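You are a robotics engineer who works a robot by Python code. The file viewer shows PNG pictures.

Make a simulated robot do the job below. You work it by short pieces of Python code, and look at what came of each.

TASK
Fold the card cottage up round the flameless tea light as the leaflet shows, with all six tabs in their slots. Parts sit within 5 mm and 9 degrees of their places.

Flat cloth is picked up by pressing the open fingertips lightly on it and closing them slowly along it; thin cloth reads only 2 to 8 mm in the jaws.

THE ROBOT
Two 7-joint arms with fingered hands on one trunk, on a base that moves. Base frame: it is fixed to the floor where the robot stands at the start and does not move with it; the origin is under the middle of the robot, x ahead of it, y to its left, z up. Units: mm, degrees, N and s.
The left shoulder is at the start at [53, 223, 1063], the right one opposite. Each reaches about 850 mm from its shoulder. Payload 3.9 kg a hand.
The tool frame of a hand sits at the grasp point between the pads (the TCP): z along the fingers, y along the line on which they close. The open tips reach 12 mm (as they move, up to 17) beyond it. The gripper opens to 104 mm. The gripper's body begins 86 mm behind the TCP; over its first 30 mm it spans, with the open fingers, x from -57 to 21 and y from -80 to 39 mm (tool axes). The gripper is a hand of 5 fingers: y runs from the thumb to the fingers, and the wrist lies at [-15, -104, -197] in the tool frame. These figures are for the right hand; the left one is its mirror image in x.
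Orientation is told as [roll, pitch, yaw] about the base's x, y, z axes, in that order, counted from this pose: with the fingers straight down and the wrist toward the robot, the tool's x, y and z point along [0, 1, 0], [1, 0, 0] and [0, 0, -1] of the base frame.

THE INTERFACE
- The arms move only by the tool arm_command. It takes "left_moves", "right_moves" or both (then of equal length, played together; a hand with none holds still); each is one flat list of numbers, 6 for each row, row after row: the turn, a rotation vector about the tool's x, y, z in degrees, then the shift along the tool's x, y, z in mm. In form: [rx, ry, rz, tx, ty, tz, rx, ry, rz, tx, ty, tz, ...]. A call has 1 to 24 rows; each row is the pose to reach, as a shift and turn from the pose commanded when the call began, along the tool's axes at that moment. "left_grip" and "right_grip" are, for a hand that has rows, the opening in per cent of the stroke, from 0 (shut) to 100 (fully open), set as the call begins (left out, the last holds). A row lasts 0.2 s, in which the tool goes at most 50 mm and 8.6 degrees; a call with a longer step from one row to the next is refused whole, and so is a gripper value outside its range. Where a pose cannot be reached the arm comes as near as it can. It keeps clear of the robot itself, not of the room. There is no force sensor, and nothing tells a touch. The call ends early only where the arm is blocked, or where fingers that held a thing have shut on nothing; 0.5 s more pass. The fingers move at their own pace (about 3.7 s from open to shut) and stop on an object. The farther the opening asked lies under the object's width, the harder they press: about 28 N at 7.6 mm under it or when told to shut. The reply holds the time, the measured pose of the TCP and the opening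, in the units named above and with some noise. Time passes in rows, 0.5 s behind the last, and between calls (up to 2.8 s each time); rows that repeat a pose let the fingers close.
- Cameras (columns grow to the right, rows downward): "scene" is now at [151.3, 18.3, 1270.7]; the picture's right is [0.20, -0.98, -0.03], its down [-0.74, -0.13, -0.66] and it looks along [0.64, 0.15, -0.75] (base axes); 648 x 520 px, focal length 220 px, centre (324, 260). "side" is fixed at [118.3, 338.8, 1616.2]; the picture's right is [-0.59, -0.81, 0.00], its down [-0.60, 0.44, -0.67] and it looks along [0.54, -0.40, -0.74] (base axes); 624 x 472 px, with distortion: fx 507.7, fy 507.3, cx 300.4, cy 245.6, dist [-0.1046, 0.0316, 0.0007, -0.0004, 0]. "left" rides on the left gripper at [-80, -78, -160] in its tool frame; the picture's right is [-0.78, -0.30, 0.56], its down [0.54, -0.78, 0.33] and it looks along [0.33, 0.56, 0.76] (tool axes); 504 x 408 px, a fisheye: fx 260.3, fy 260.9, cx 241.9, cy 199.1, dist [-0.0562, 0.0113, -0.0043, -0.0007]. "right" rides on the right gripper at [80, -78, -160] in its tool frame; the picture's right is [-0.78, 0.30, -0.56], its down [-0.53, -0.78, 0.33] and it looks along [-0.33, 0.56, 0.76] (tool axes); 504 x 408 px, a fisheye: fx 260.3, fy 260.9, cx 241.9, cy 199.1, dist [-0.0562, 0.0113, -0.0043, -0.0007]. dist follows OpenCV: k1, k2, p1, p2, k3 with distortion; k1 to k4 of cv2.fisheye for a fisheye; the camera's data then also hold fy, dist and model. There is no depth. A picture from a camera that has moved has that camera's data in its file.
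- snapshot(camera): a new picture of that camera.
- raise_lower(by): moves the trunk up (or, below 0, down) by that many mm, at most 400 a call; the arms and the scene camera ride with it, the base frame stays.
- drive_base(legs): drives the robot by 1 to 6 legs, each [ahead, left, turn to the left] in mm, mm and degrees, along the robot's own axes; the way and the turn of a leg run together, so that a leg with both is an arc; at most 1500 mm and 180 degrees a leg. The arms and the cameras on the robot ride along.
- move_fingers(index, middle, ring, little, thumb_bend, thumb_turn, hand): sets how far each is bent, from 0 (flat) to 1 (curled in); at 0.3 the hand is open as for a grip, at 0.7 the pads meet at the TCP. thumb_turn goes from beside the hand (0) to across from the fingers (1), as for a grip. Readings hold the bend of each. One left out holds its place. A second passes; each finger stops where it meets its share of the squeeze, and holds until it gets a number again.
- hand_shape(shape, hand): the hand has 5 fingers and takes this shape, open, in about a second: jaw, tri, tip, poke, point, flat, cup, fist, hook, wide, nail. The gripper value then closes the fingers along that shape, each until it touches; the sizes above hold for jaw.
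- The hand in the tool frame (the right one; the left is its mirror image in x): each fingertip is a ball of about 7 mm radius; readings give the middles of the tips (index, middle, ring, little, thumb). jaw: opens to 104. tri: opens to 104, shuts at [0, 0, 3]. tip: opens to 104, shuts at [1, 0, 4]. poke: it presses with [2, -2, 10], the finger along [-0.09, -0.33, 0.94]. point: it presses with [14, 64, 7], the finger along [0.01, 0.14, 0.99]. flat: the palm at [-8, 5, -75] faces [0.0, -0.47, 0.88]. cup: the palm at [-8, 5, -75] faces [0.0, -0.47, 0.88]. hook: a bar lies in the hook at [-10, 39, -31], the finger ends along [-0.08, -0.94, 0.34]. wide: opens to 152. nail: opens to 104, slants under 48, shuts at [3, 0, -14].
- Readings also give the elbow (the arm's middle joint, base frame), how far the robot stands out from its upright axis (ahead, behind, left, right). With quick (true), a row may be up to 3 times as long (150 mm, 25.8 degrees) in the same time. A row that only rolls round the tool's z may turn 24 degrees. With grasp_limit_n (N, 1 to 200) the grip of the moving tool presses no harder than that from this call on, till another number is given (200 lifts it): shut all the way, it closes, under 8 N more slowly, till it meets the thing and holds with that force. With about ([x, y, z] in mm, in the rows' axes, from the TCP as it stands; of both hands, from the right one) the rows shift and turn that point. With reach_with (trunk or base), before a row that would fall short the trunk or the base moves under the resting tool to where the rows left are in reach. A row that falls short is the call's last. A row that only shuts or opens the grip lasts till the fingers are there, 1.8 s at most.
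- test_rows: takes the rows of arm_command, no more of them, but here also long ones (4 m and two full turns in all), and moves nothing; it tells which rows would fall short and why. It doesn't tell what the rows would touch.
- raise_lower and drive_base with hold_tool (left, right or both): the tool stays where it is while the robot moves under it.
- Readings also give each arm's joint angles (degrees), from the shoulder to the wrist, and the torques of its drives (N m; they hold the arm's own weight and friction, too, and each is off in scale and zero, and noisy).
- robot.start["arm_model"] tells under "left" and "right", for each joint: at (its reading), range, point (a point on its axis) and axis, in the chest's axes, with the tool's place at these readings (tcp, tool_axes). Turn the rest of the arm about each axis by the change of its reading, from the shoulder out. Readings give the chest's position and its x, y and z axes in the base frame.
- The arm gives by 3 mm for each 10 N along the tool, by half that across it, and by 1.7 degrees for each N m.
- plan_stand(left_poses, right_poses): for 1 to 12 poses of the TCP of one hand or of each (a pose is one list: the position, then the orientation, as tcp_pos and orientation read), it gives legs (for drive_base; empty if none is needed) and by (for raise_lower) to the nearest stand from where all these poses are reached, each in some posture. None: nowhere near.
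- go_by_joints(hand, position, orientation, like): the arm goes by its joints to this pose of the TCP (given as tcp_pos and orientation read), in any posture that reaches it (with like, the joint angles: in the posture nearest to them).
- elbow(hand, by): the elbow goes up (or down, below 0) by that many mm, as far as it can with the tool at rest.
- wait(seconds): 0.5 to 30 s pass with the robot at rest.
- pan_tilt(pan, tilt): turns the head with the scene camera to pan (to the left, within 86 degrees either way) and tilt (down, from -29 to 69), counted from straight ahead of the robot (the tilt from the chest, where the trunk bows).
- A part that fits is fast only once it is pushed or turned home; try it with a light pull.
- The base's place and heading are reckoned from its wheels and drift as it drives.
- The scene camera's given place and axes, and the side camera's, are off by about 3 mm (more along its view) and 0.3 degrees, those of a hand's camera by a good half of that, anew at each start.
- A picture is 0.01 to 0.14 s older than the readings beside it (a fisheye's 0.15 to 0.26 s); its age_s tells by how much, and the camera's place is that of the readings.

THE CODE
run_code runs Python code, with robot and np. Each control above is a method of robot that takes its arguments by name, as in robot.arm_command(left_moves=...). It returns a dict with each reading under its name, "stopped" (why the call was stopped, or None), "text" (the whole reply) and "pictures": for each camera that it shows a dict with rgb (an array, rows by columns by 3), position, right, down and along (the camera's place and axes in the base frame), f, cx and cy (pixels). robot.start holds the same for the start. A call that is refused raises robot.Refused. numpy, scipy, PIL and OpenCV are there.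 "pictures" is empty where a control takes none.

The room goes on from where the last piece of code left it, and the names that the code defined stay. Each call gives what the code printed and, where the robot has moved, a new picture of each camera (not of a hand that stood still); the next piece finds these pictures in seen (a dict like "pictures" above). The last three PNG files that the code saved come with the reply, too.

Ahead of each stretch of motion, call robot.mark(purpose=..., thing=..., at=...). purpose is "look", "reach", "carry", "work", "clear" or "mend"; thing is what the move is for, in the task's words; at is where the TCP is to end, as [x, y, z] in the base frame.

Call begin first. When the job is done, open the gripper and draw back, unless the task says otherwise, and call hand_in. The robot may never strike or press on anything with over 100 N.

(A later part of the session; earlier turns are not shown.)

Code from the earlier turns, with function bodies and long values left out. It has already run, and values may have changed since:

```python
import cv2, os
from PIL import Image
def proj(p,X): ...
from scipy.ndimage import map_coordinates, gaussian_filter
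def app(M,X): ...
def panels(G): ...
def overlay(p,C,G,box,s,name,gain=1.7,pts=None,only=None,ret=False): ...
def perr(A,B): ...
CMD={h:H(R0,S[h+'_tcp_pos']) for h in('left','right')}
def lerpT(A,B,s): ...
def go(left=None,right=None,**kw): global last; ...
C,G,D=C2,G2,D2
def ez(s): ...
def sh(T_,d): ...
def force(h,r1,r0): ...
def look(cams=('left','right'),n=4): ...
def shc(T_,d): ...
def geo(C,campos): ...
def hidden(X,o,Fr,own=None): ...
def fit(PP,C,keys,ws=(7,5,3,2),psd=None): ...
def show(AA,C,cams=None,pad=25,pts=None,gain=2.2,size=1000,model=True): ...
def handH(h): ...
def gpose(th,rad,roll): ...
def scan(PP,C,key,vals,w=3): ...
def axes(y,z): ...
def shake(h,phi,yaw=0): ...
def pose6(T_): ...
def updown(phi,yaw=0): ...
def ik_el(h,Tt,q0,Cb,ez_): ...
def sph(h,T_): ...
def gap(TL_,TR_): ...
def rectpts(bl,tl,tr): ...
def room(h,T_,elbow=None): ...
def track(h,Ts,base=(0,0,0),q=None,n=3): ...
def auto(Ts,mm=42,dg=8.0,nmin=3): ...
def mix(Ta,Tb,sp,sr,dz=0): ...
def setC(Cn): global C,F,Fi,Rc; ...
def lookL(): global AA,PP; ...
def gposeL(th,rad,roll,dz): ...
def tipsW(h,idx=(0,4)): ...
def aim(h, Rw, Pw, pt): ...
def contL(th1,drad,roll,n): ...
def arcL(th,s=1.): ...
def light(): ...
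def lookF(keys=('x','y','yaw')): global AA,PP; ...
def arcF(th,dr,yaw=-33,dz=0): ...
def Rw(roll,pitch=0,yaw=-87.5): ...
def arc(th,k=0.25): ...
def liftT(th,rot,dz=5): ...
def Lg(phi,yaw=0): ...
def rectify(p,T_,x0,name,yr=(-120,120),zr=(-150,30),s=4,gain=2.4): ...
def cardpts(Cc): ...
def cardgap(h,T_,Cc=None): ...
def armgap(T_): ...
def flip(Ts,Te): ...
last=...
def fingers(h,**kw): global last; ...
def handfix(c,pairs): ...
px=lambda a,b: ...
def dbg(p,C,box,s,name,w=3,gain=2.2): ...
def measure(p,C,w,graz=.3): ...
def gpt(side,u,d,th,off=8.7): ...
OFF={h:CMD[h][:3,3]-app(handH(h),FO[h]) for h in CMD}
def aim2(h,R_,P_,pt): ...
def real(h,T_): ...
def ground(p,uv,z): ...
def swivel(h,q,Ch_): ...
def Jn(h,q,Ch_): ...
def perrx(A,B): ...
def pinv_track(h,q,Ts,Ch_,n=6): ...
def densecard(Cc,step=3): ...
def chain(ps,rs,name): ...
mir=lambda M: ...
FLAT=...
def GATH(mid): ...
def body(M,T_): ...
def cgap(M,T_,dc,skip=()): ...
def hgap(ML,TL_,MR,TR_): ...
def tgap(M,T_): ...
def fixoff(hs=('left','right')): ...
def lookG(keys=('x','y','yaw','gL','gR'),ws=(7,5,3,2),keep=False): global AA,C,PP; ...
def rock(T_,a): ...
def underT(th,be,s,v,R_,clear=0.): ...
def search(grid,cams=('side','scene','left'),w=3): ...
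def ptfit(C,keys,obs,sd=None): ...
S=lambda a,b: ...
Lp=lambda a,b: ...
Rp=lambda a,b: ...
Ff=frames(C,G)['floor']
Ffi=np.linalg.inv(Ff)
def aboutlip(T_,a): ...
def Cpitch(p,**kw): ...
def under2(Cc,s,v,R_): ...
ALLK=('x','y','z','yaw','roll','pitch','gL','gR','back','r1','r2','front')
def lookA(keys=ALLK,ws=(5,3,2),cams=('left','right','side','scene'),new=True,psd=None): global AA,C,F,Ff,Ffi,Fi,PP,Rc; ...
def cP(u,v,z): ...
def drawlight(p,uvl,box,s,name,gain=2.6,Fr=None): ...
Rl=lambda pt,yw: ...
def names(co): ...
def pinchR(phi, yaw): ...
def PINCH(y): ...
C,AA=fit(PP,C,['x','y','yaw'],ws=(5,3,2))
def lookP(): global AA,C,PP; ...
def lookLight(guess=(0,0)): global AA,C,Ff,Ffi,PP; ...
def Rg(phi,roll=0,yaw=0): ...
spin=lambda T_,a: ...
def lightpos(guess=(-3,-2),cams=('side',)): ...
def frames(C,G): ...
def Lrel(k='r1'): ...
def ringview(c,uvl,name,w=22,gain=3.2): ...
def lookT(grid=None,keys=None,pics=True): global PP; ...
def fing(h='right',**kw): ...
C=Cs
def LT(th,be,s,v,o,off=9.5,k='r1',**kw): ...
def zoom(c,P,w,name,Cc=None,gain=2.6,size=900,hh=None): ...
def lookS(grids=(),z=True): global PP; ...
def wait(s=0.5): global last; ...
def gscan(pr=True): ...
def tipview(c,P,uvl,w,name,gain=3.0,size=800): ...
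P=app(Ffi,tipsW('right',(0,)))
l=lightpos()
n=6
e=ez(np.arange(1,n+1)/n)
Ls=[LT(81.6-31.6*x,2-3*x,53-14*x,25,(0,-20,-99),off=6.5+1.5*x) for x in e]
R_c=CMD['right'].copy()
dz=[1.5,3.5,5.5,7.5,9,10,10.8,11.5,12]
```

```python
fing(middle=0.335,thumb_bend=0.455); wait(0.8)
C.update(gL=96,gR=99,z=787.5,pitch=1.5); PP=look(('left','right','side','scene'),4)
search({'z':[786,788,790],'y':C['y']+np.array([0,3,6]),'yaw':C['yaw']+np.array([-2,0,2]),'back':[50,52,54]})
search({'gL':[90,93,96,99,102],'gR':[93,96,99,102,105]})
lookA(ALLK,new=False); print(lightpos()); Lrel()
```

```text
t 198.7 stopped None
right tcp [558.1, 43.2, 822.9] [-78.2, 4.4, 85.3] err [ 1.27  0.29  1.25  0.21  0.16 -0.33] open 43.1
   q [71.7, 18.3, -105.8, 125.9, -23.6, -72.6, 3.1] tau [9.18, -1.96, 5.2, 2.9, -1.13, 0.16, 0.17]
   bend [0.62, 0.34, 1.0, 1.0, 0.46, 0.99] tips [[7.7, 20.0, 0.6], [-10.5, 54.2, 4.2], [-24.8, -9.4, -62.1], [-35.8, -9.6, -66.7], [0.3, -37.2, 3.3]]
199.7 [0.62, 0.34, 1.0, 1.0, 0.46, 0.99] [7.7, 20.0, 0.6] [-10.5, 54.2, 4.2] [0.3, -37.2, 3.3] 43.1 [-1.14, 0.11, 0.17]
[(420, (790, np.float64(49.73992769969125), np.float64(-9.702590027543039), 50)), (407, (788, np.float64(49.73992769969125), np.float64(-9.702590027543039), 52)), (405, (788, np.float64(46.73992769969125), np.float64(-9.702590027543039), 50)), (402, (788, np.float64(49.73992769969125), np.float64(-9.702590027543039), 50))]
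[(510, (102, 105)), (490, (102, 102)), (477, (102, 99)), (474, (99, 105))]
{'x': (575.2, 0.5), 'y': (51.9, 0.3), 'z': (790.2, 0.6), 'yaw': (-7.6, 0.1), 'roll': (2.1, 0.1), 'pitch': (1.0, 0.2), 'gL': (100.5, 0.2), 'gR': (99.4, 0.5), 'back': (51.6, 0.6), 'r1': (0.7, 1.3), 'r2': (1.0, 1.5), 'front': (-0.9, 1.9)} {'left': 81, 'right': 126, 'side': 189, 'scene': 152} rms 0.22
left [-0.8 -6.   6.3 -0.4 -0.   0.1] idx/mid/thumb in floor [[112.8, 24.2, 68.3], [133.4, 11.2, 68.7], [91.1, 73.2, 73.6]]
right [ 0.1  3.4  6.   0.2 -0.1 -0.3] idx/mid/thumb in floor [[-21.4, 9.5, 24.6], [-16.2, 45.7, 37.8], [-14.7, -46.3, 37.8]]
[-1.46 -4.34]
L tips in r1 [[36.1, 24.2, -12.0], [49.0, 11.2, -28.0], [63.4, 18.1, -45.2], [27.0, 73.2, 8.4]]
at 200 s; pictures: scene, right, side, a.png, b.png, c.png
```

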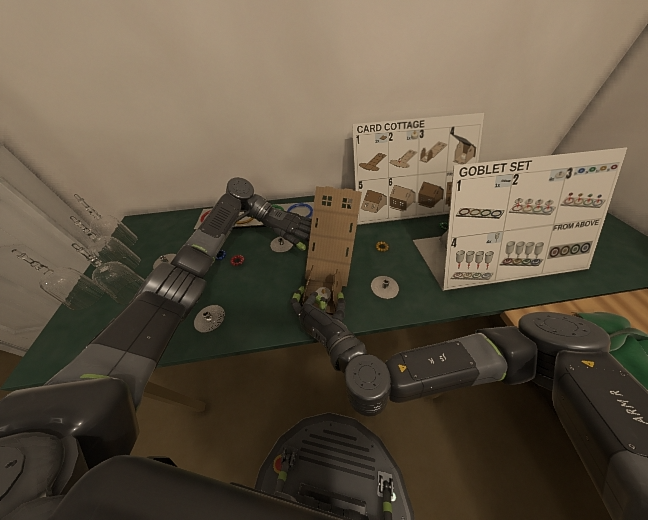

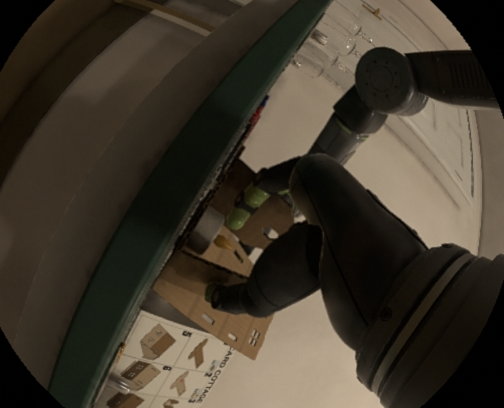

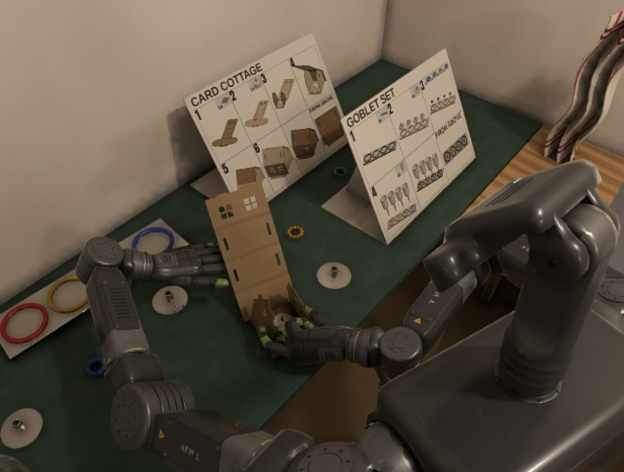

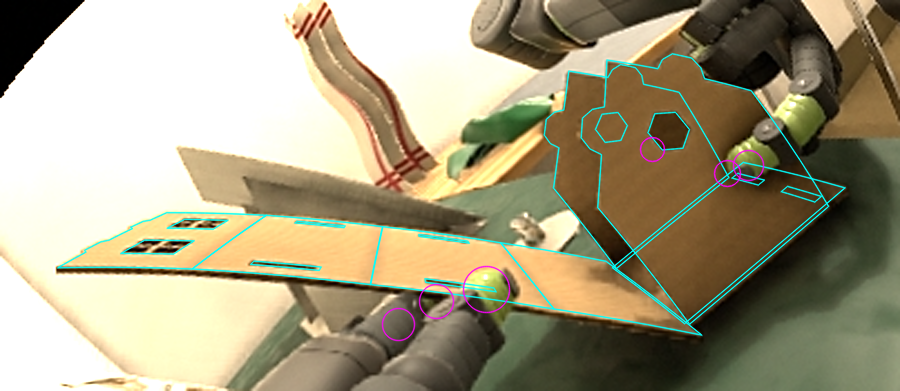

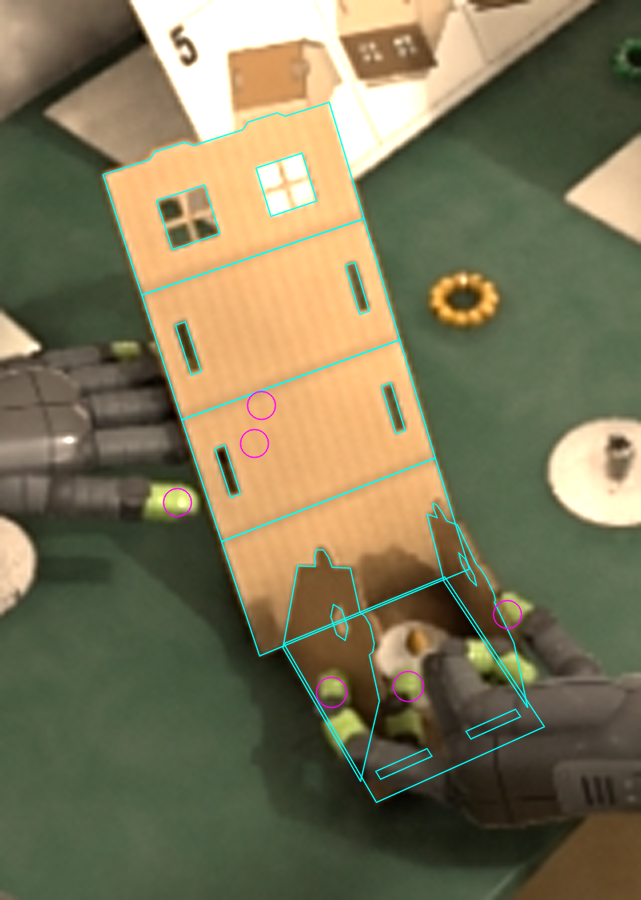

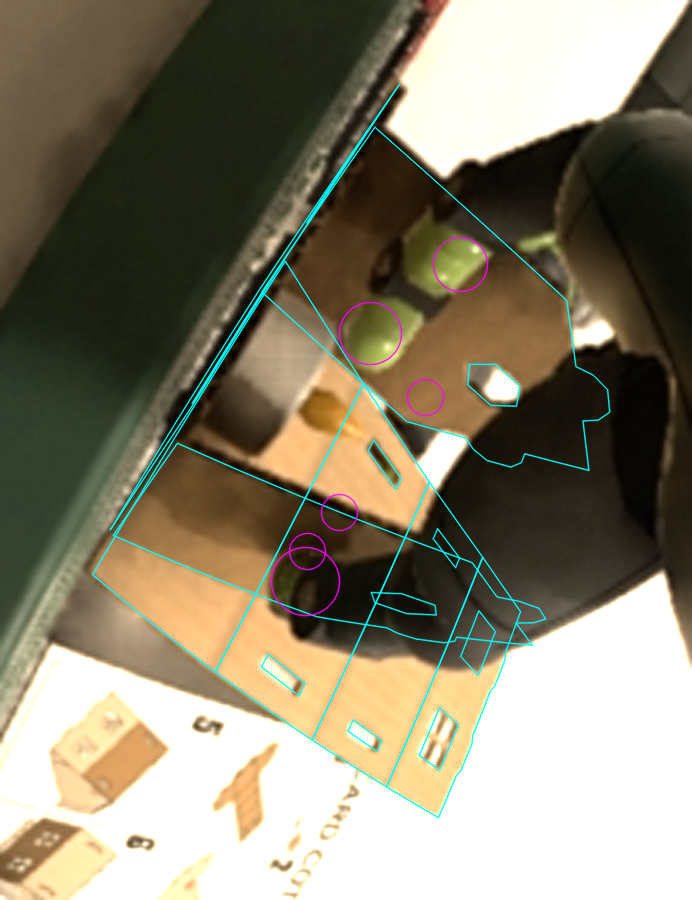

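```python
T=CMD['right'].copy(); T2=sh(T,(0,0,-6.5))
robot.mark(purpose='work',thing='gables of the card cottage',at=[float(x) for x in T2[:3,3]])
fing(thumb_bend=0.389); r_free=last
go(right=[lerpT(T,T2,x) for x in(.45,.85,1)]); print(force('right',last,r_free))
C.update(gL=90,gR=90,z=785.8,pitch=0,roll=0,y=45.5); PP=look(('left','right','side','scene'),4)
search({'y':[42,44,46,48],'yaw':[-9,-7.5,-6],'back':[50,52,54]})
search({'gL':[84,87,90,93,96],'gR':[84,87,90,93,96]})
lookA(ALLK,new=False); print(lightpos()); Lrel(); gscan(); zoom('scene',[0,0,60],30,'a.png',size=700); zoom('side',[0,0,60],45,'b.png',size=700)
```

```text
t 200.7 stopped None
right tcp [558.1, 43.3, 822.9] [-78.2, 4.4, 85.3] err [ 1.27  0.39  1.25  0.21  0.16 -0.33] open 58.0
   q [71.7, 18.3, -105.9, 125.9, -23.6, -72.6, 3.1] tau [9.34, -1.87, 5.1, 2.73, -1.12, 0.12, 0.17]
   bend [0.62, 0.33, 1.0, 1.0, 0.36, 0.99] tips [[7.7, 20.0, 0.6], [-11.0, 55.3, 3.9], [-24.8, -9.4, -62.1], [-35.8, -9.6, -66.7], [-2.5, -51.5, 2.6]]
t 201.9 stopped None
left tcp [727.5, 133.6, 796.8] [0.0, -20.2, -105.0] err [-1.33 -2.1   2.7  -0.19  0.05  0.18] open 38.3
   q [66.7, 27.5, -32.5, 49.5, 99.7, -97.8, -85.6] tau [19.67, 3.22, 3.72, 4.41, 1.22, 0.0, -0.07]
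   bend [0.0, 0.0, 0.01, 0.0, 0.32, 0.01] tips [[-12.3, 96.2, -23.9], [9.8, 105.6, -19.9], [31.1, 96.7, -24.0], [54.8, 75.2, -36.8], [-40.1, 56.1, -46.7]]
right tcp [558.8, 42.3, 816.8] [-78.2, 4.4, 85.3] err [ 1.97 -0.61  1.65  0.21  0.16 -0.33] open 57.5
   q [70.9, 18.4, -106.3, 125.1, -24.8, -72.1, 3.5] tau [8.66, -2.27, 4.69, 2.72, -0.85, 0.21, 0.23]
   bend [0.62, 0.34, 1.0, 1.0, 0.37, 0.99] tips [[7.7, 20.0, 0.6], [-10.6, 53.4, 3.9], [-24.8, -9.4, -62.1], [-35.8, -9.6, -66.7], [-2.5, -51.5, 2.6]]
[ 0.43 -0.39  1.18]
[(389, (42, -6, 50)), (388, (42, -6, 54)), (387, (44, -6, 54)), (387, (44, -6, 52))]
[(401, (96, 90)), (398, (96, 87)), (390, (93, 90)), (389, (90, 90))]
{'x': (577.3, 0.7), 'y': (44.1, 0.4), 'z': (786.7, 0.7), 'yaw': (-6.4, 0.1), 'roll': (-0.1, 0.1), 'pitch': (-1.0, 0.2), 'gL': (90.8, 0.6), 'gR': (89.5, 1.1), 'back': (50.8, 0.7), 'r1': (2.2, 1.2), 'r2': (-0.1, 1.4), 'front': (-0.6, 2.0)} {'left': 84, 'right': 107, 'side': 142, 'scene': 147} rms 0.23
left [-0.4 -5.7  6.  -0.4  0.   0.1] idx/mid/thumb in floor [[113.1, 27.0, 68.4], [133.4, 13.6, 67.6], [92.7, 76.2, 76.3]]
right [ 0.2  3.1  6.2  0.2 -0.2 -0.4] idx/mid/thumb in floor [[-23.0, 16.1, 23.0], [-16.9, 50.9, 37.6], [-16.8, -54.4, 37.9]]
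[-1.58 -4.23]
L tips in r1 [[36.3, 27.0, -11.8], [47.9, 13.6, -28.5], [61.7, 20.0, -46.2], [30.3, 76.2, 9.3]]
{('gL', 'side'): 92.5, ('gL', 'scene'): 93.0, ('gR', 'side'): 92.8, ('gR', 'scene'): 92.5}
at 202 s; pictures: scene, right, side, c.png, a.png, b.png
```

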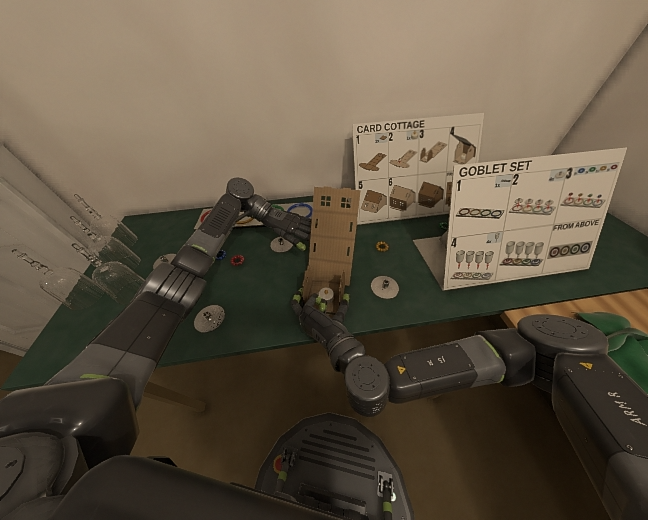

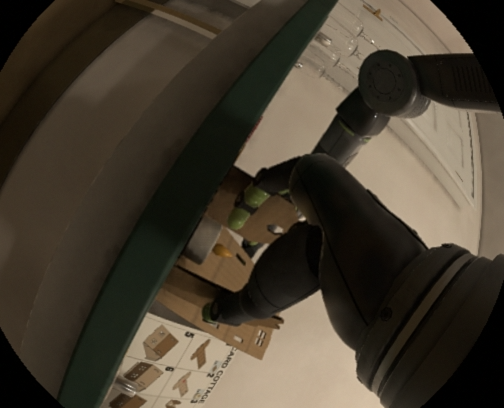

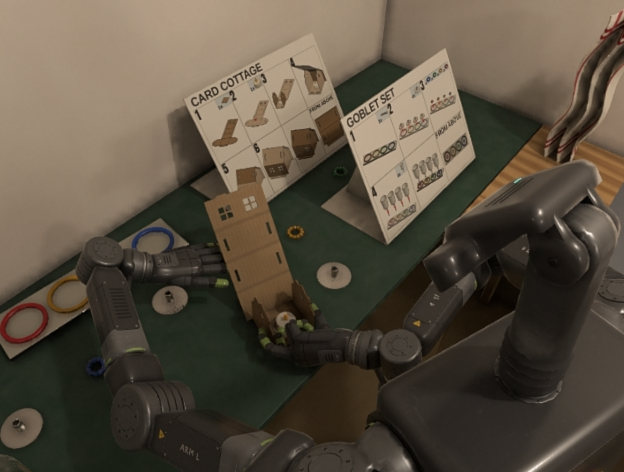

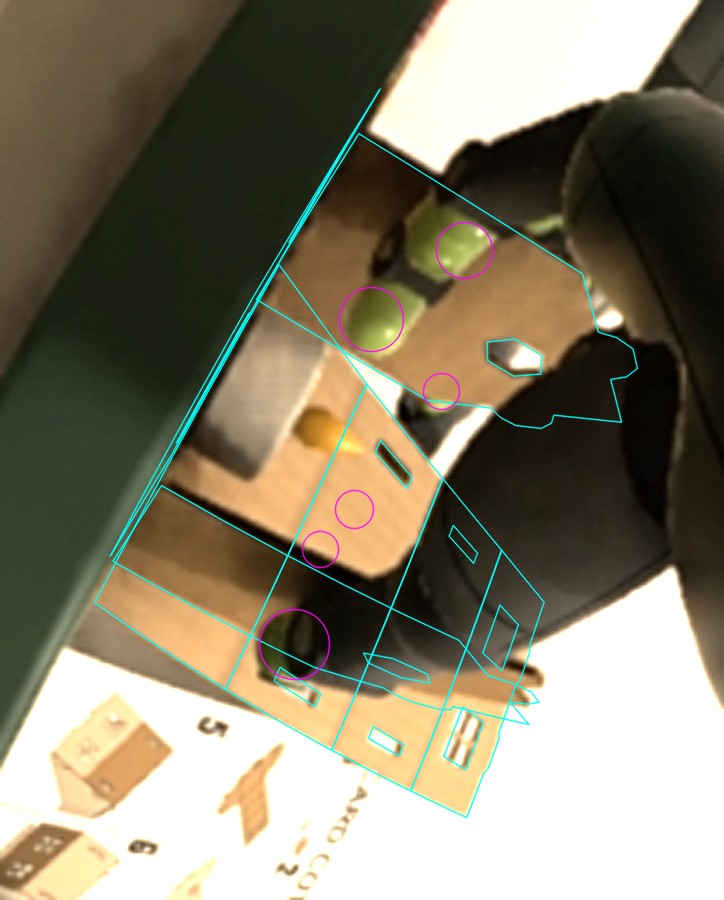

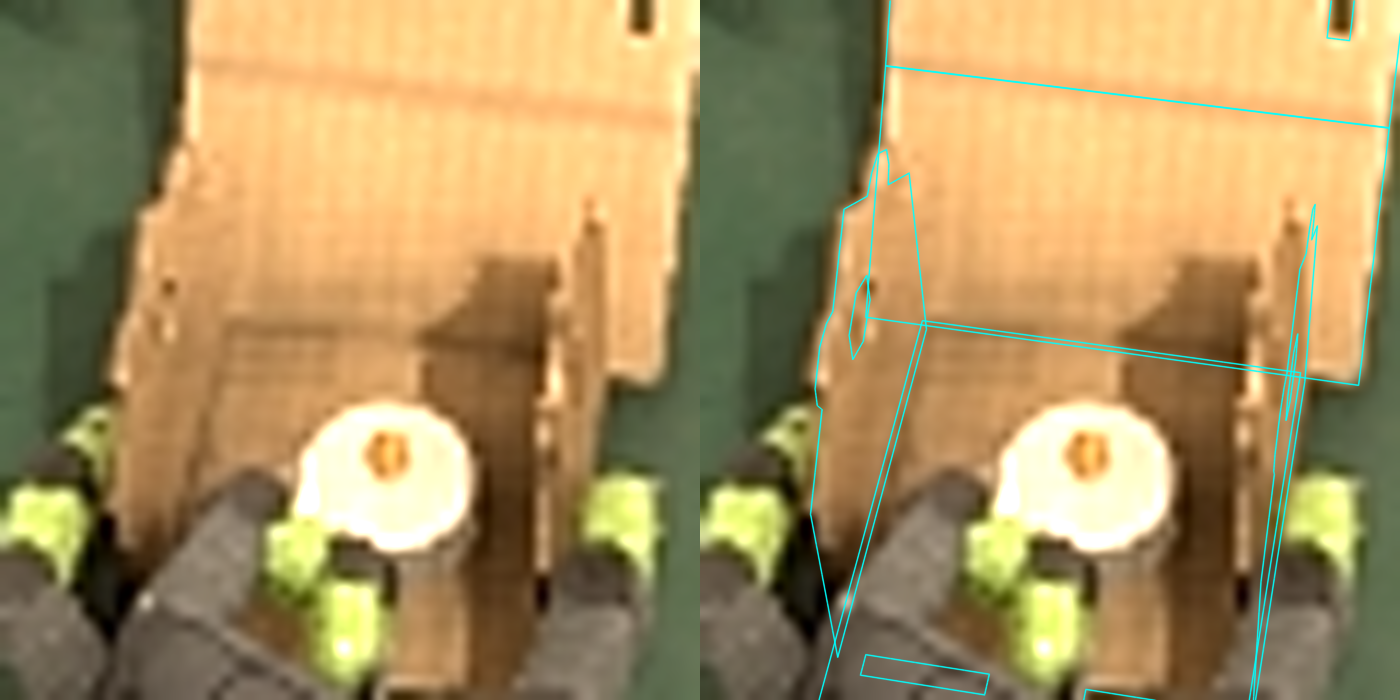

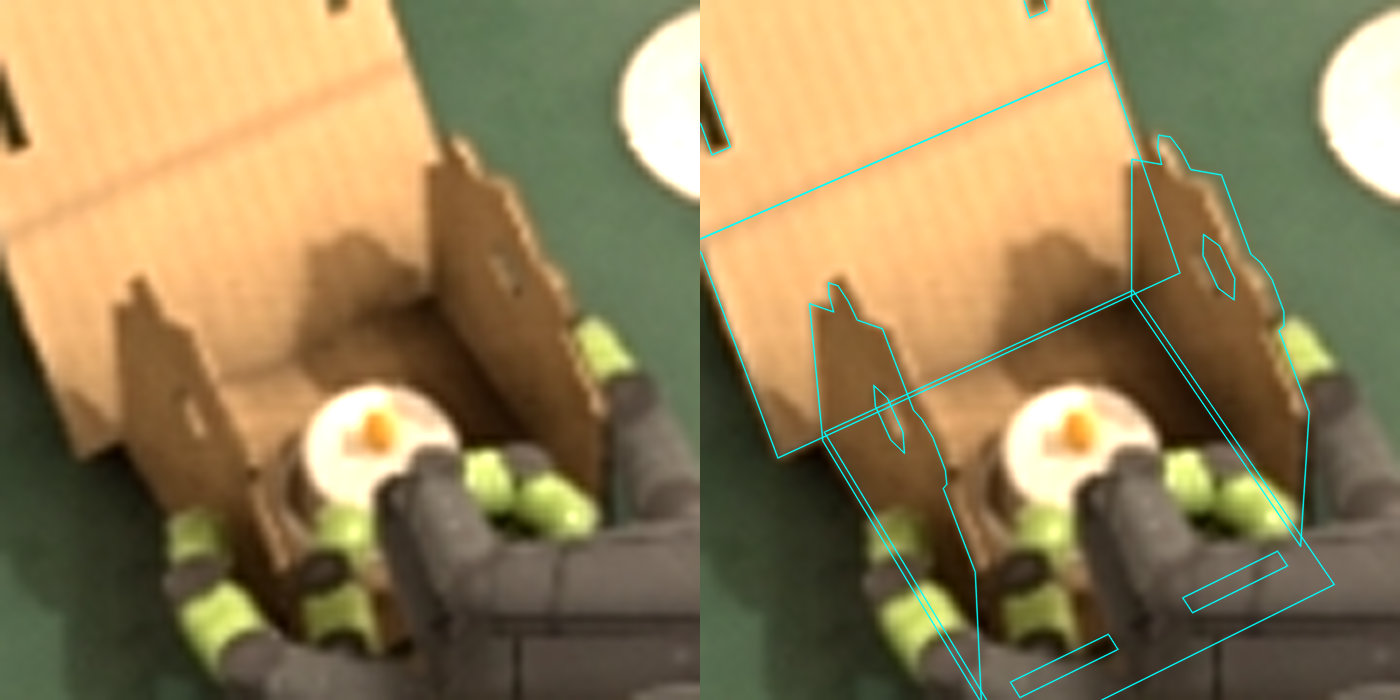

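```python
def gedge(c='side',pr=True):
    out={}; o=np.array(panels(G)['gL'][0],float); p=AA[c]; im=p['rgb'][...,0].astype(float)**1.5
    for k in('gL','gR'):
        aa=np.arange(80,103,.1); vals=[]
        for a in aa:
            Fr=frames(dict(C,**{k:a}),G)[k]; zf=1.2*np.sign((p['position']-Fr[:3,3])@Fr[:3,2]); v=[]
            for i in(1,4,7,8,11,14):
                e=np.linspace(o[i],o[i+1],12)[2:-2]; X=app(Fr,np.c_[e,np.full(len(e),zf)]); uv=proj(p,X); t=uv[-1]-uv[0]; n=np.array([t[1],-t[0]])/np.linalg.norm(t); n*=np.sign(n@(proj(p,X[0]-Fr[:3,2]*zf)-uv[0]))
                f=lambda q:map_coordinates(im,[q[:,1],q[:,0]],order=3)
                v.append((f(uv+.5*n)-f(uv-.5*n)).mean())
            vals.append(v)
        vals=np.array(vals); out[k]=round(float(aa[vals.sum(1).argmax()]),1)
        if pr: print(k,out[k],aa[vals.argmax(0)].round(1))
    return out
gedge()
```

```text
gL 91.8 [ 91.7  92.7  91.5  91.8 102.9  91.7]
gR 92.8 [92.9 93.  93.  93.5 97.3 92. ]
at 202 s; pictures: none, as the robot has not moved
```

```python
def lookE(grids=(),keys=ALLK):
    global PP
    PP=look(('left','right','side','scene'),4)
    for g in grids: search(g)
    lookA(keys,new=False); e=gedge(); C.update(e); print('light',lightpos()); Lrel(); print('F',force('right',last,r_free))
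    zoom('scene',[0,0,65],32,'a.png',size=700); zoom('side',[0,0,65],48,'b.png',size=700)
fing(middle=0.318); wait(0.6)
C.update(gL=89,gR=92); lookE()
```

```text
t 202.8 stopped None
right tcp [558.4, 41.8, 816.9] [-78.2, 4.5, 85.3] err [ 1.57 -1.11  1.75  0.11  0.17 -0.33] open 57.5
   q [70.9, 18.5, -106.3, 125.2, -24.7, -72.1, 3.4] tau [8.9, -2.16, 4.85, 2.74, -1.06, 0.02, 0.19]
   bend [0.62, 0.32, 1.0, 1.0, 0.37, 0.99] tips [[7.7, 20.0, 0.6], [-11.2, 57.4, 3.7], [-24.8, -9.4, -62.1], [-35.8, -9.6, -66.7], [-2.5, -51.5, 2.6]]
203.5 [0.62, 0.32, 1.0, 1.0, 0.37, 0.99] [7.7, 20.0, 0.6] [-10.1, 56.1, 4.7] [-2.5, -51.5, 2.6] 57.5 [-1.03, 0.13, 0.21]
{'x': (576.7, 0.6), 'y': (44.2, 0.4), 'z': (786.6, 0.7), 'yaw': (-6.3, 0.1), 'roll': (0.1, 0.1), 'pitch': (-0.2, 0.2), 'gL': (88.4, 0.4), 'gR': (93.0, 0.7), 'back': (51.1, 0.6), 'r1': (3.0, 1.1), 'r2': (-0.9, 1.4), 'front': (-0.0, 2.0)} {'left': 81, 'right': 130, 'side': 143, 'scene': 140} rms 0.23
left [-0.6 -7.   6.2 -0.5  0.   0.1] idx/mid/thumb in floor [[112.9, 25.9, 70.3], [133.2, 12.5, 69.9], [92.4, 75.2, 77.7]]
right [ 0.5  2.9  6.4  0.1 -0.1 -0.4] idx/mid/thumb in floor [[-22.4, 16.1, 22.9], [-15.8, 53.6, 36.6], [-16.4, -54.3, 38.1]]
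gL 89.3 [94.1 89.4 89.3 89.1 89.6 89. ]
gR 92.5 [92.6 92.5 92.5 93.5 97.2 91.6]
light [-1.97 -4.29]
L tips in r1 [[37.4, 25.9, -11.5], [48.9, 12.5, -28.2], [62.7, 18.9, -46.1], [31.4, 75.2, 9.4]]
F [ 0.42 -0.02  0.33]
at 204 s; pictures: scene, side, c.png, a.png, b.png
```

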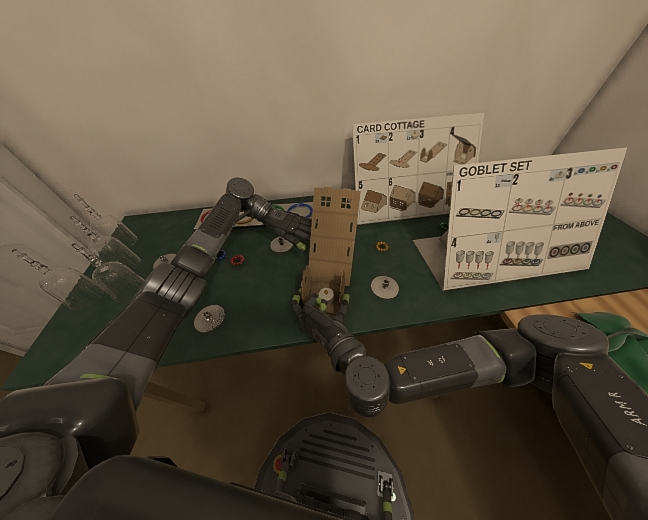

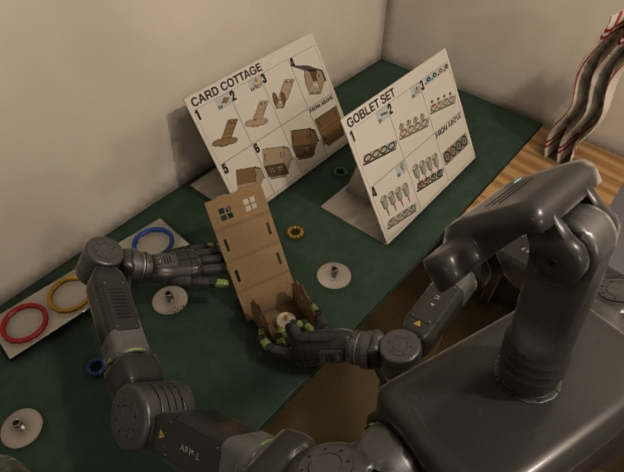

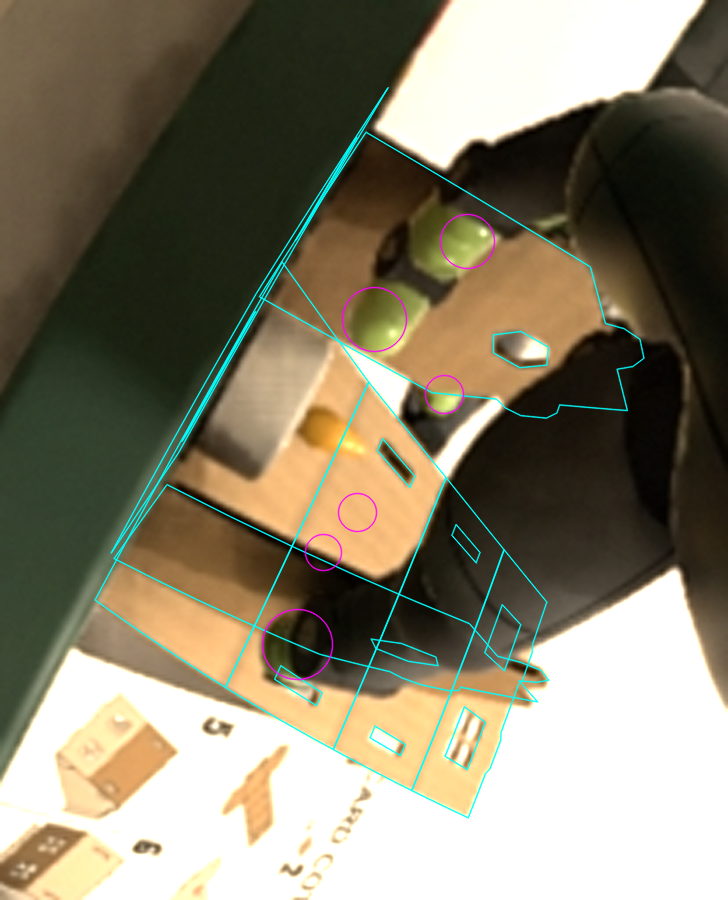

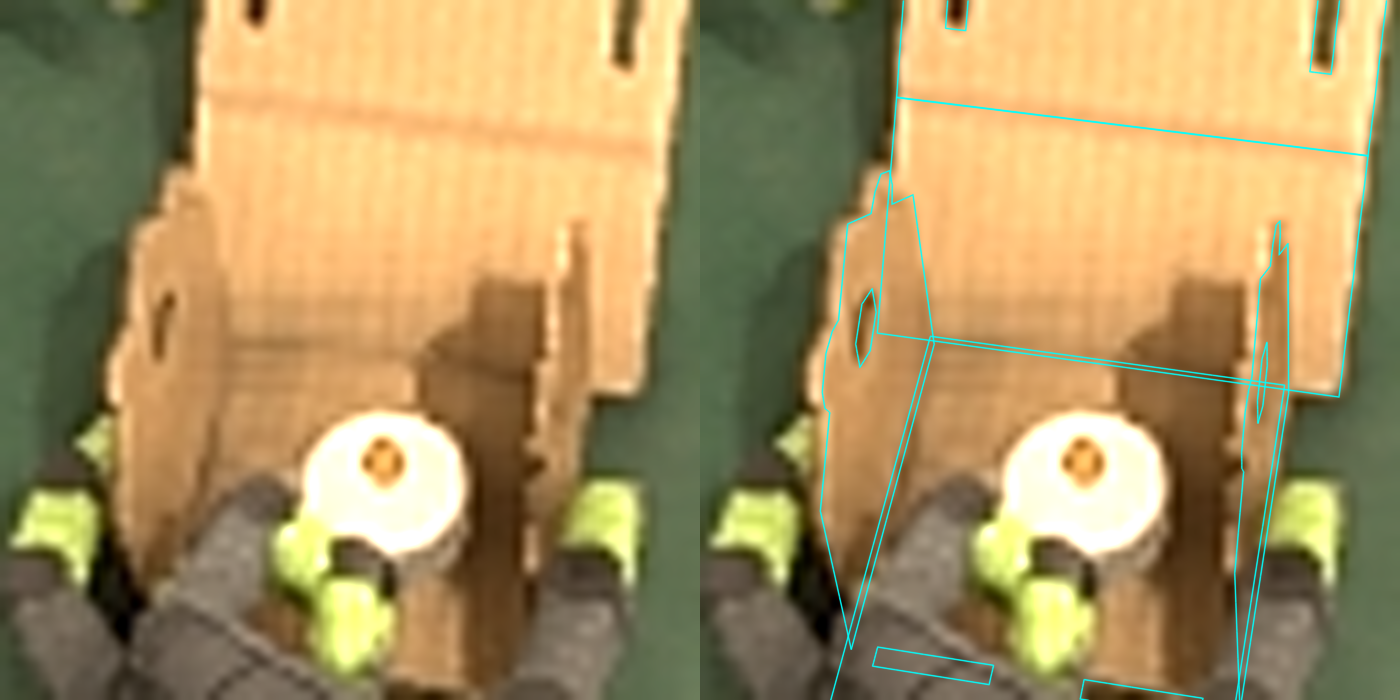

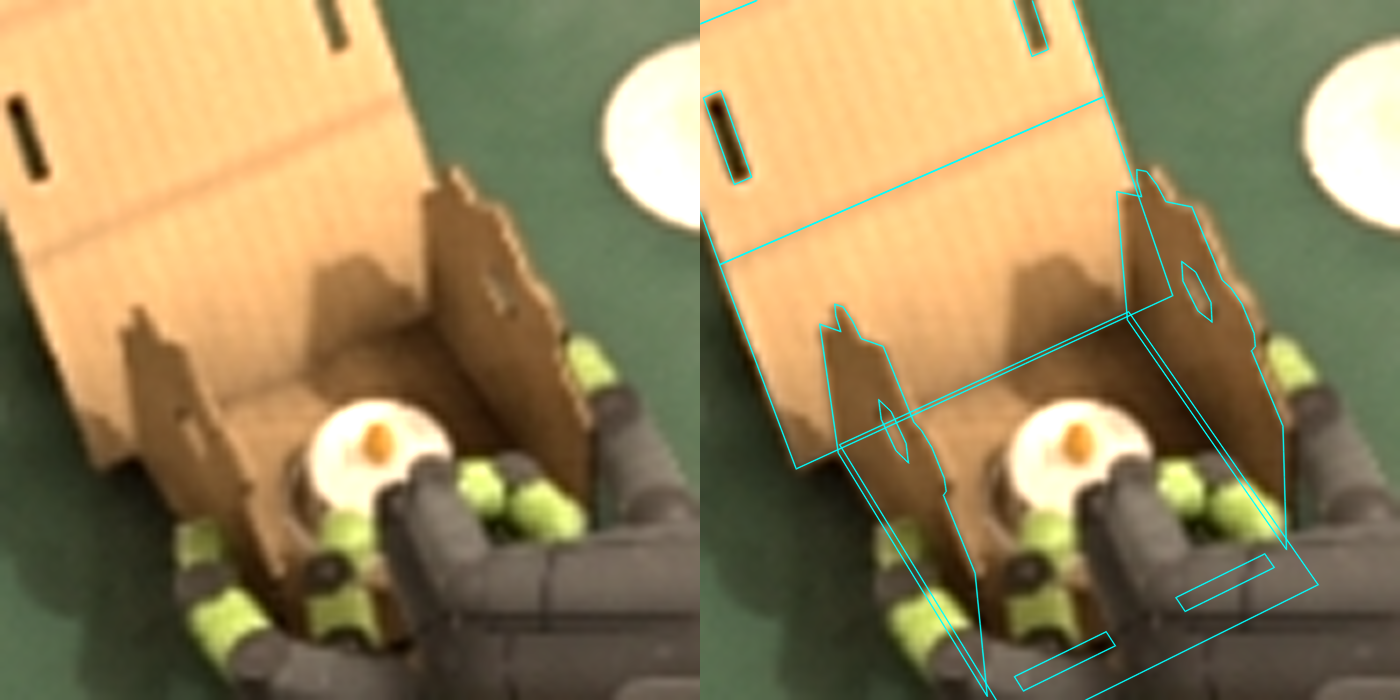

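```python
fixoff(('left',)); print(OFF)
o=(0,-20,-99)
Ls=[LT(51,2,46,26,o,12.5),LT(52,2,62,26,o,12),LT(57,2,68,26,o,10),LT(66,2,65,26,o,9),LT(75,2.5,62,26,o,8),LT(82,3,60,26,o,7),LT(85,3,58.5,26,o,7)]
T=CMD['right'].copy(); T2=shc(T,(0,-1.0,-3))
robot.mark(purpose='work',thing='back wall of the card cottage',at=[float(x) for x in Ls[-1][:3,3]])
go(left=Ls,right=[lerpT(T,T2,x) for x in(.2,.4,.55,.7,.8,.9,1)])
C.update(back=84,r1=3,gL=90.5,gR=91)
lookE([{'back':[75,78,81,84],'r1':[0,3],'pitch':[0,-3,-6],'z':[786,789,792]}])
```

```text
{'left': array([ 4.13,  2.5 , -7.32]), 'right': array([ 1.54, -0.38, -3.18])}
t 205.4 stopped None
left tcp [673.4, 139.3, 845.7] [-0.1, -20.3, -105.3] err [-1.4  -1.56  4.43 -0.26  0.17 -0.01] open 38.5
   q [59.9, 35.8, -29.0, 73.0, 105.4, -96.9, -71.2] tau [17.8, 4.0, 4.34, 3.93, 1.19, 0.03, -0.09]
   bend [0.0, 0.0, 0.01, 0.0, 0.32, 0.01] tips [[-12.3, 96.2, -23.9], [9.8, 105.6, -19.9], [31.1, 96.7, -24.0], [54.8, 75.2, -36.8], [-40.1, 56.1, -46.7]]
right tcp [557.5, 40.3, 812.1] [-78.2, 4.4, 85.3] err [ 0.78 -1.62 -0.05  0.21  0.16 -0.33] open 57.5
   q [70.5, 18.8, -106.6, 124.9, -25.4, -71.6, 3.8] tau [8.43, -1.13, 4.68, 2.58, -0.89, 0.0, 0.2]
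   bend [0.62, 0.32, 1.0, 1.0, 0.37, 0.99] tips [[7.7, 20.0, 0.6], [-10.1, 56.1, 4.7], [-24.8, -9.4, -62.1], [-35.8, -9.6, -66.7], [-2.5, -51.5, 2.6]]
[(365, (84, 3, 0, 786)), (348, (84, 0, -3, 786)), (346, (81, 3, -3, 786)), (331, (84, 3, -3, 789))]
{'x': (576.9, 0.7), 'y': (43.2, 0.4), 'z': (785.3, 0.8), 'yaw': (-6.6, 0.1), 'roll': (0.0, 0.1), 'pitch': (-0.6, 0.3), 'gL': (89.4, 0.4), 'gR': (91.3, 0.9), 'back': (84.0, 1.0), 'r1': (2.9, 1.6), 'r2': (-0.2, 1.4), 'front': (-0.4, 1.5)} {'left': 94, 'right': 89, 'side': 137, 'scene': 147} rms 0.24
left [ 0.7 -5.8  6.8 -0.4  0.1 -0.2] idx/mid/thumb in floor [[59.7, 27.8, 119.2], [79.9, 14.3, 118.5], [39.4, 77.2, 126.7]]
right [ 0.2  2.3  5.   0.3 -0.  -0.3] idx/mid/thumb in floor [[-23.0, 15.3, 20.0], [-16.5, 52.8, 33.8], [-16.5, -55.1, 34.9]]
gL 90.1 [ 90.1  91.   90.5  89.8 102.9  90. ]
gR 91.9 [92.  91.9 92.  92.8 91.5 91.1]
light [-2.6 -3.8]
L tips in r1 [[59.9, 27.8, -6.3], [60.4, 14.3, -26.5], [62.1, 20.6, -49.0], [66.4, 77.2, 14.4]]
F [0.58 1.   0.86]
at 205 s; pictures: scene, right, left, side, c.png, a.png, b.png
```

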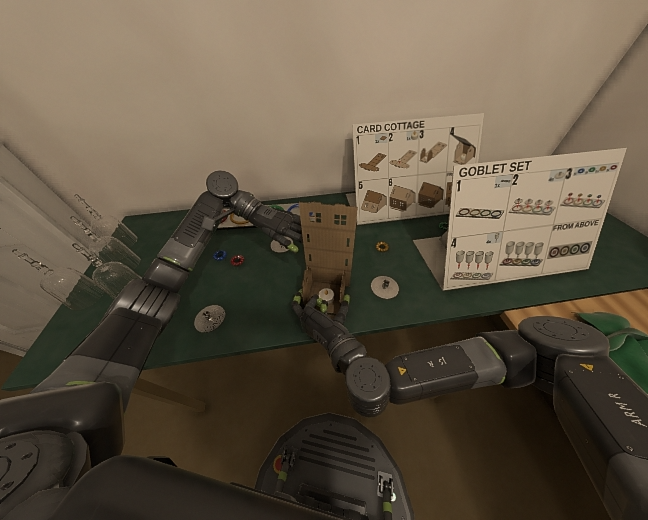

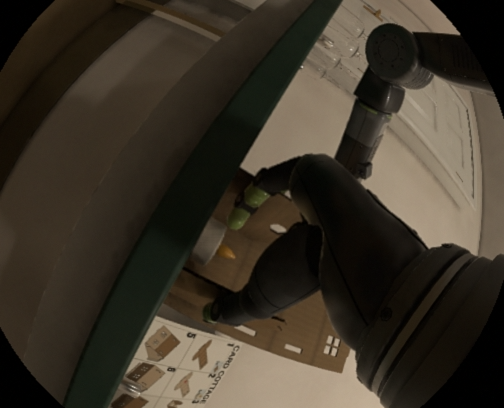

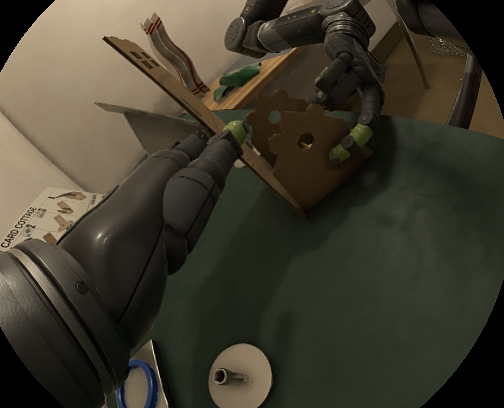

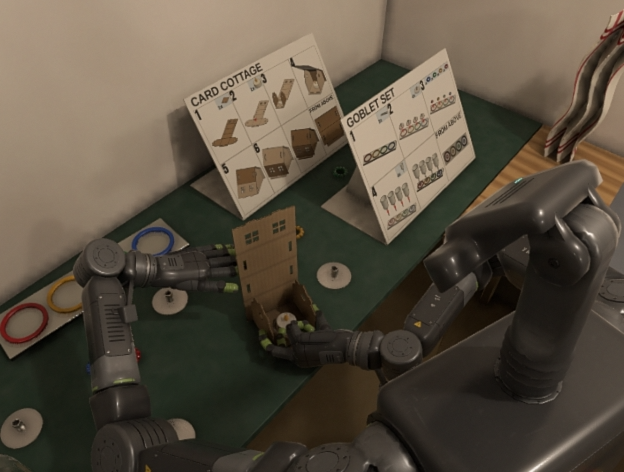

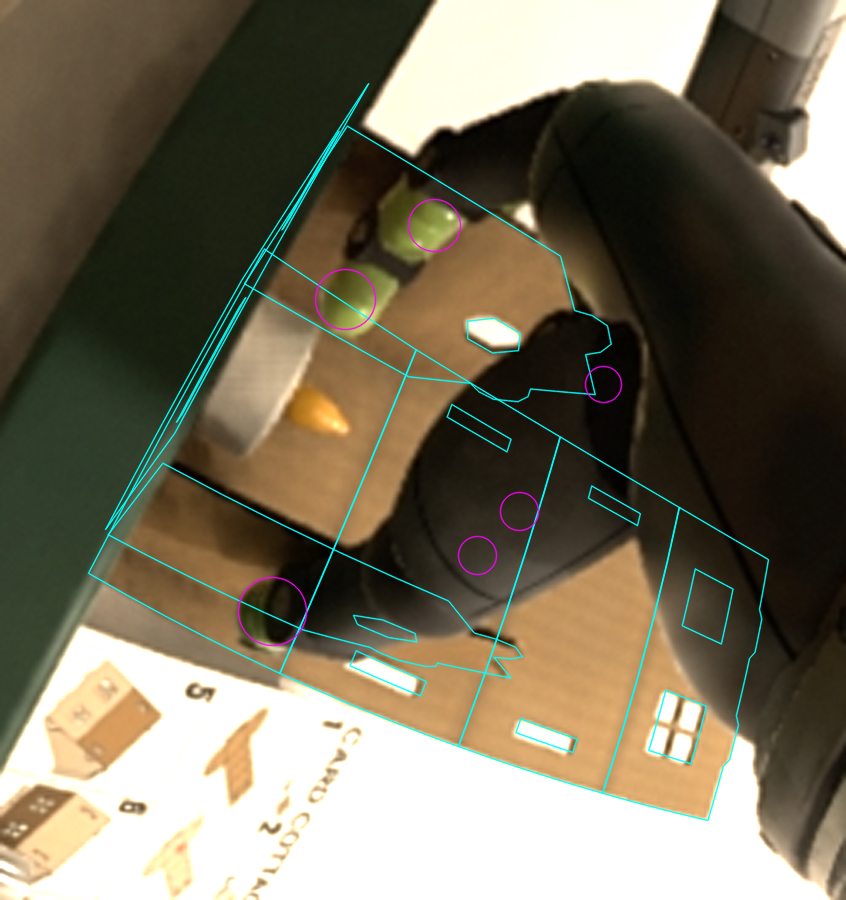

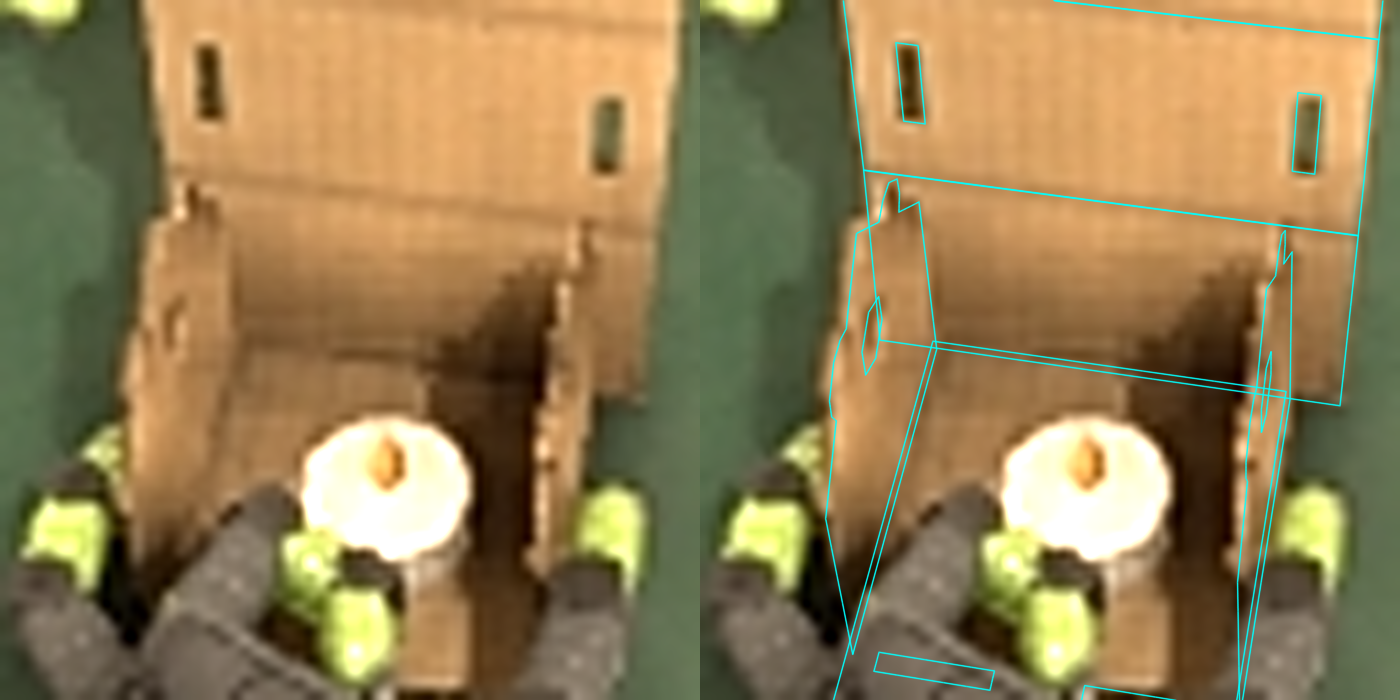

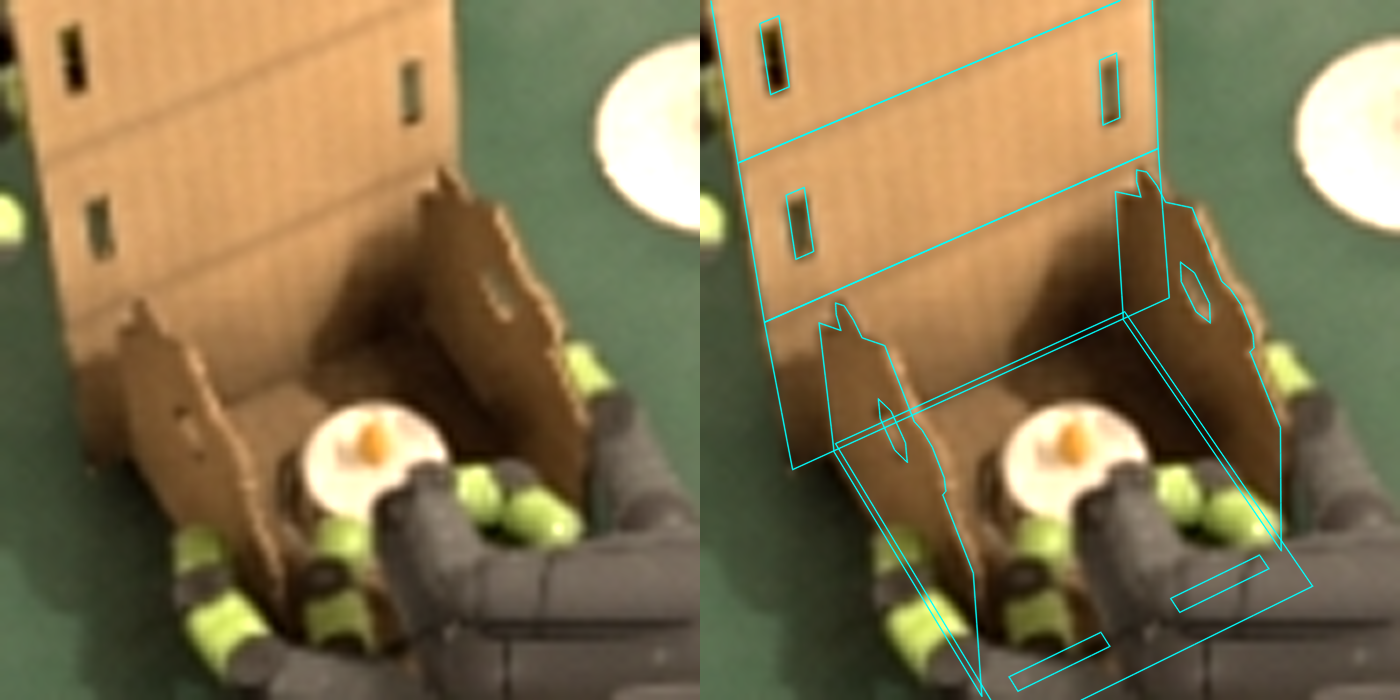

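```python
fixoff(('left',)); print(OFF,perr(LT(84,2.9,59.9,27.8,o,6.3),CMD['left']))
fing(middle=0.309)
Ls=[LT(86.5,3,58,27,o,6.3),LT(88,3.5,56,26.5,o,6.3)]
T=CMD['right'].copy(); T2=shc(T,(0,-1.3,-1))
go(left=Ls,right=[lerpT(T,T2,x) for x in(.6,1)])
C.update(back=87.5,r1=3,gL=90,gR=90)
lookE([{'back':[82,85,88],'r1':[0,3],'pitch':[0,-2,-4],'z':[786,788,790]}])
```

```text
{'left': array([ 2.8 ,  1.26, -7.86]), 'right': array([ 1.54, -0.38, -3.18])} [ 1.04 -1.    0.61 -0.    0.   -0.24]
t 206.7 stopped None
right tcp [557.3, 40.3, 812.0] [-78.2, 4.4, 85.3] err [ 0.58 -1.62 -0.15  0.21  0.16 -0.33] open 57.9
   q [70.5, 18.8, -106.6, 124.9, -25.4, -71.7, 3.8] tau [8.88, -1.22, 5.02, 2.74, -1.1, 0.12, 0.21]
   bend [0.62, 0.34, 1.0, 1.0, 0.37, 0.99] tips [[7.7, 20.0, 0.6], [-10.6, 54.1, 5.2], [-24.8, -9.4, -62.1], [-35.8, -9.6, -66.7], [-2.5, -51.5, 2.6]]
t 207.7 stopped None
left tcp [666.2, 137.8, 843.1] [-0.1, -20.3, -105.3] err [-0.68 -1.78  4.26 -0.26  0.17  0.23] open 38.5
   q [58.4, 36.4, -28.6, 75.4, 105.6, -96.1, -70.3] tau [17.31, 4.11, 4.45, 3.83, 1.11, 0.09, -0.13]
   bend [0.0, 0.0, 0.01, 0.0, 0.32, 0.01] tips [[-12.3, 96.2, -23.9], [9.8, 105.6, -19.9], [31.1, 96.7, -24.0], [54.8, 75.2, -36.8], [-40.1, 56.1, -46.7]]
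right tcp [558.2, 39.6, 812.2] [-78.2, 4.4, 85.3] err [ 1.63 -1.03  1.05  0.21  0.16 -0.33] open 58.0
   q [70.4, 19.0, -106.7, 125.0, -25.6, -71.5, 3.9] tau [9.39, -2.2, 5.11, 2.89, -0.93, 0.0, 0.15]
   bend [0.62, 0.29, 1.0, 1.0, 0.37, 1.0] tips [[7.7, 20.0, 0.6], [-11.5, 60.2, 3.9], [-24.8, -9.4, -62.1], [-35.8, -9.6, -66.7], [-2.5, -51.5, 2.6]]
[(350, (85, 3, -2, 786)), (349, (88, 0, -2, 786)), (344, (88, 3, 0, 786)), (343, (85, 3, -4, 786))]
{'x': (576.1, 0.7), 'y': (42.3, 0.4), 'z': (785.3, 0.8), 'yaw': (-6.7, 0.1), 'roll': (0.1, 0.1), 'pitch': (-0.3, 0.3), 'gL': (84.0, 0.3), 'gR': (90.7, 0.9), 'back': (88.0, 0.7), 'r1': (2.0, 1.4), 'r2': (0.7, 1.4), 'front': (-1.1, 1.5)} {'left': 79, 'right': 85, 'side': 128, 'scene': 177} rms 0.25
left [ 1.3 -6.   7.3 -0.4  0.2 -0. ] idx/mid/thumb in floor [[52.5, 26.6, 117.6], [72.8, 13.1, 117.1], [32.1, 75.9, 125.0]]
right [-0.1  1.7  5.3  0.2 -0.  -0.3] idx/mid/thumb in floor [[-22.7, 14.4, 19.1], [-17.0, 56.1, 34.1], [-16.2, -56.0, 34.2]]
gL 85.4 [87.6 85.7 85.5 84.9 85.5 85.1]
gR 90.2 [90.2 90.2 90.5 91.7 89.8 89.4]
light [-2.62 -3.59]
L tips in r1 [[57.7, 26.6, -6.5], [57.1, 13.1, -26.7], [57.7, 19.5, -49.3], [65.1, 75.9, 13.9]]
F [0.83 0.74 0.34]
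at 208 s; pictures: scene, left, side, c.png, a.png, b.png
```

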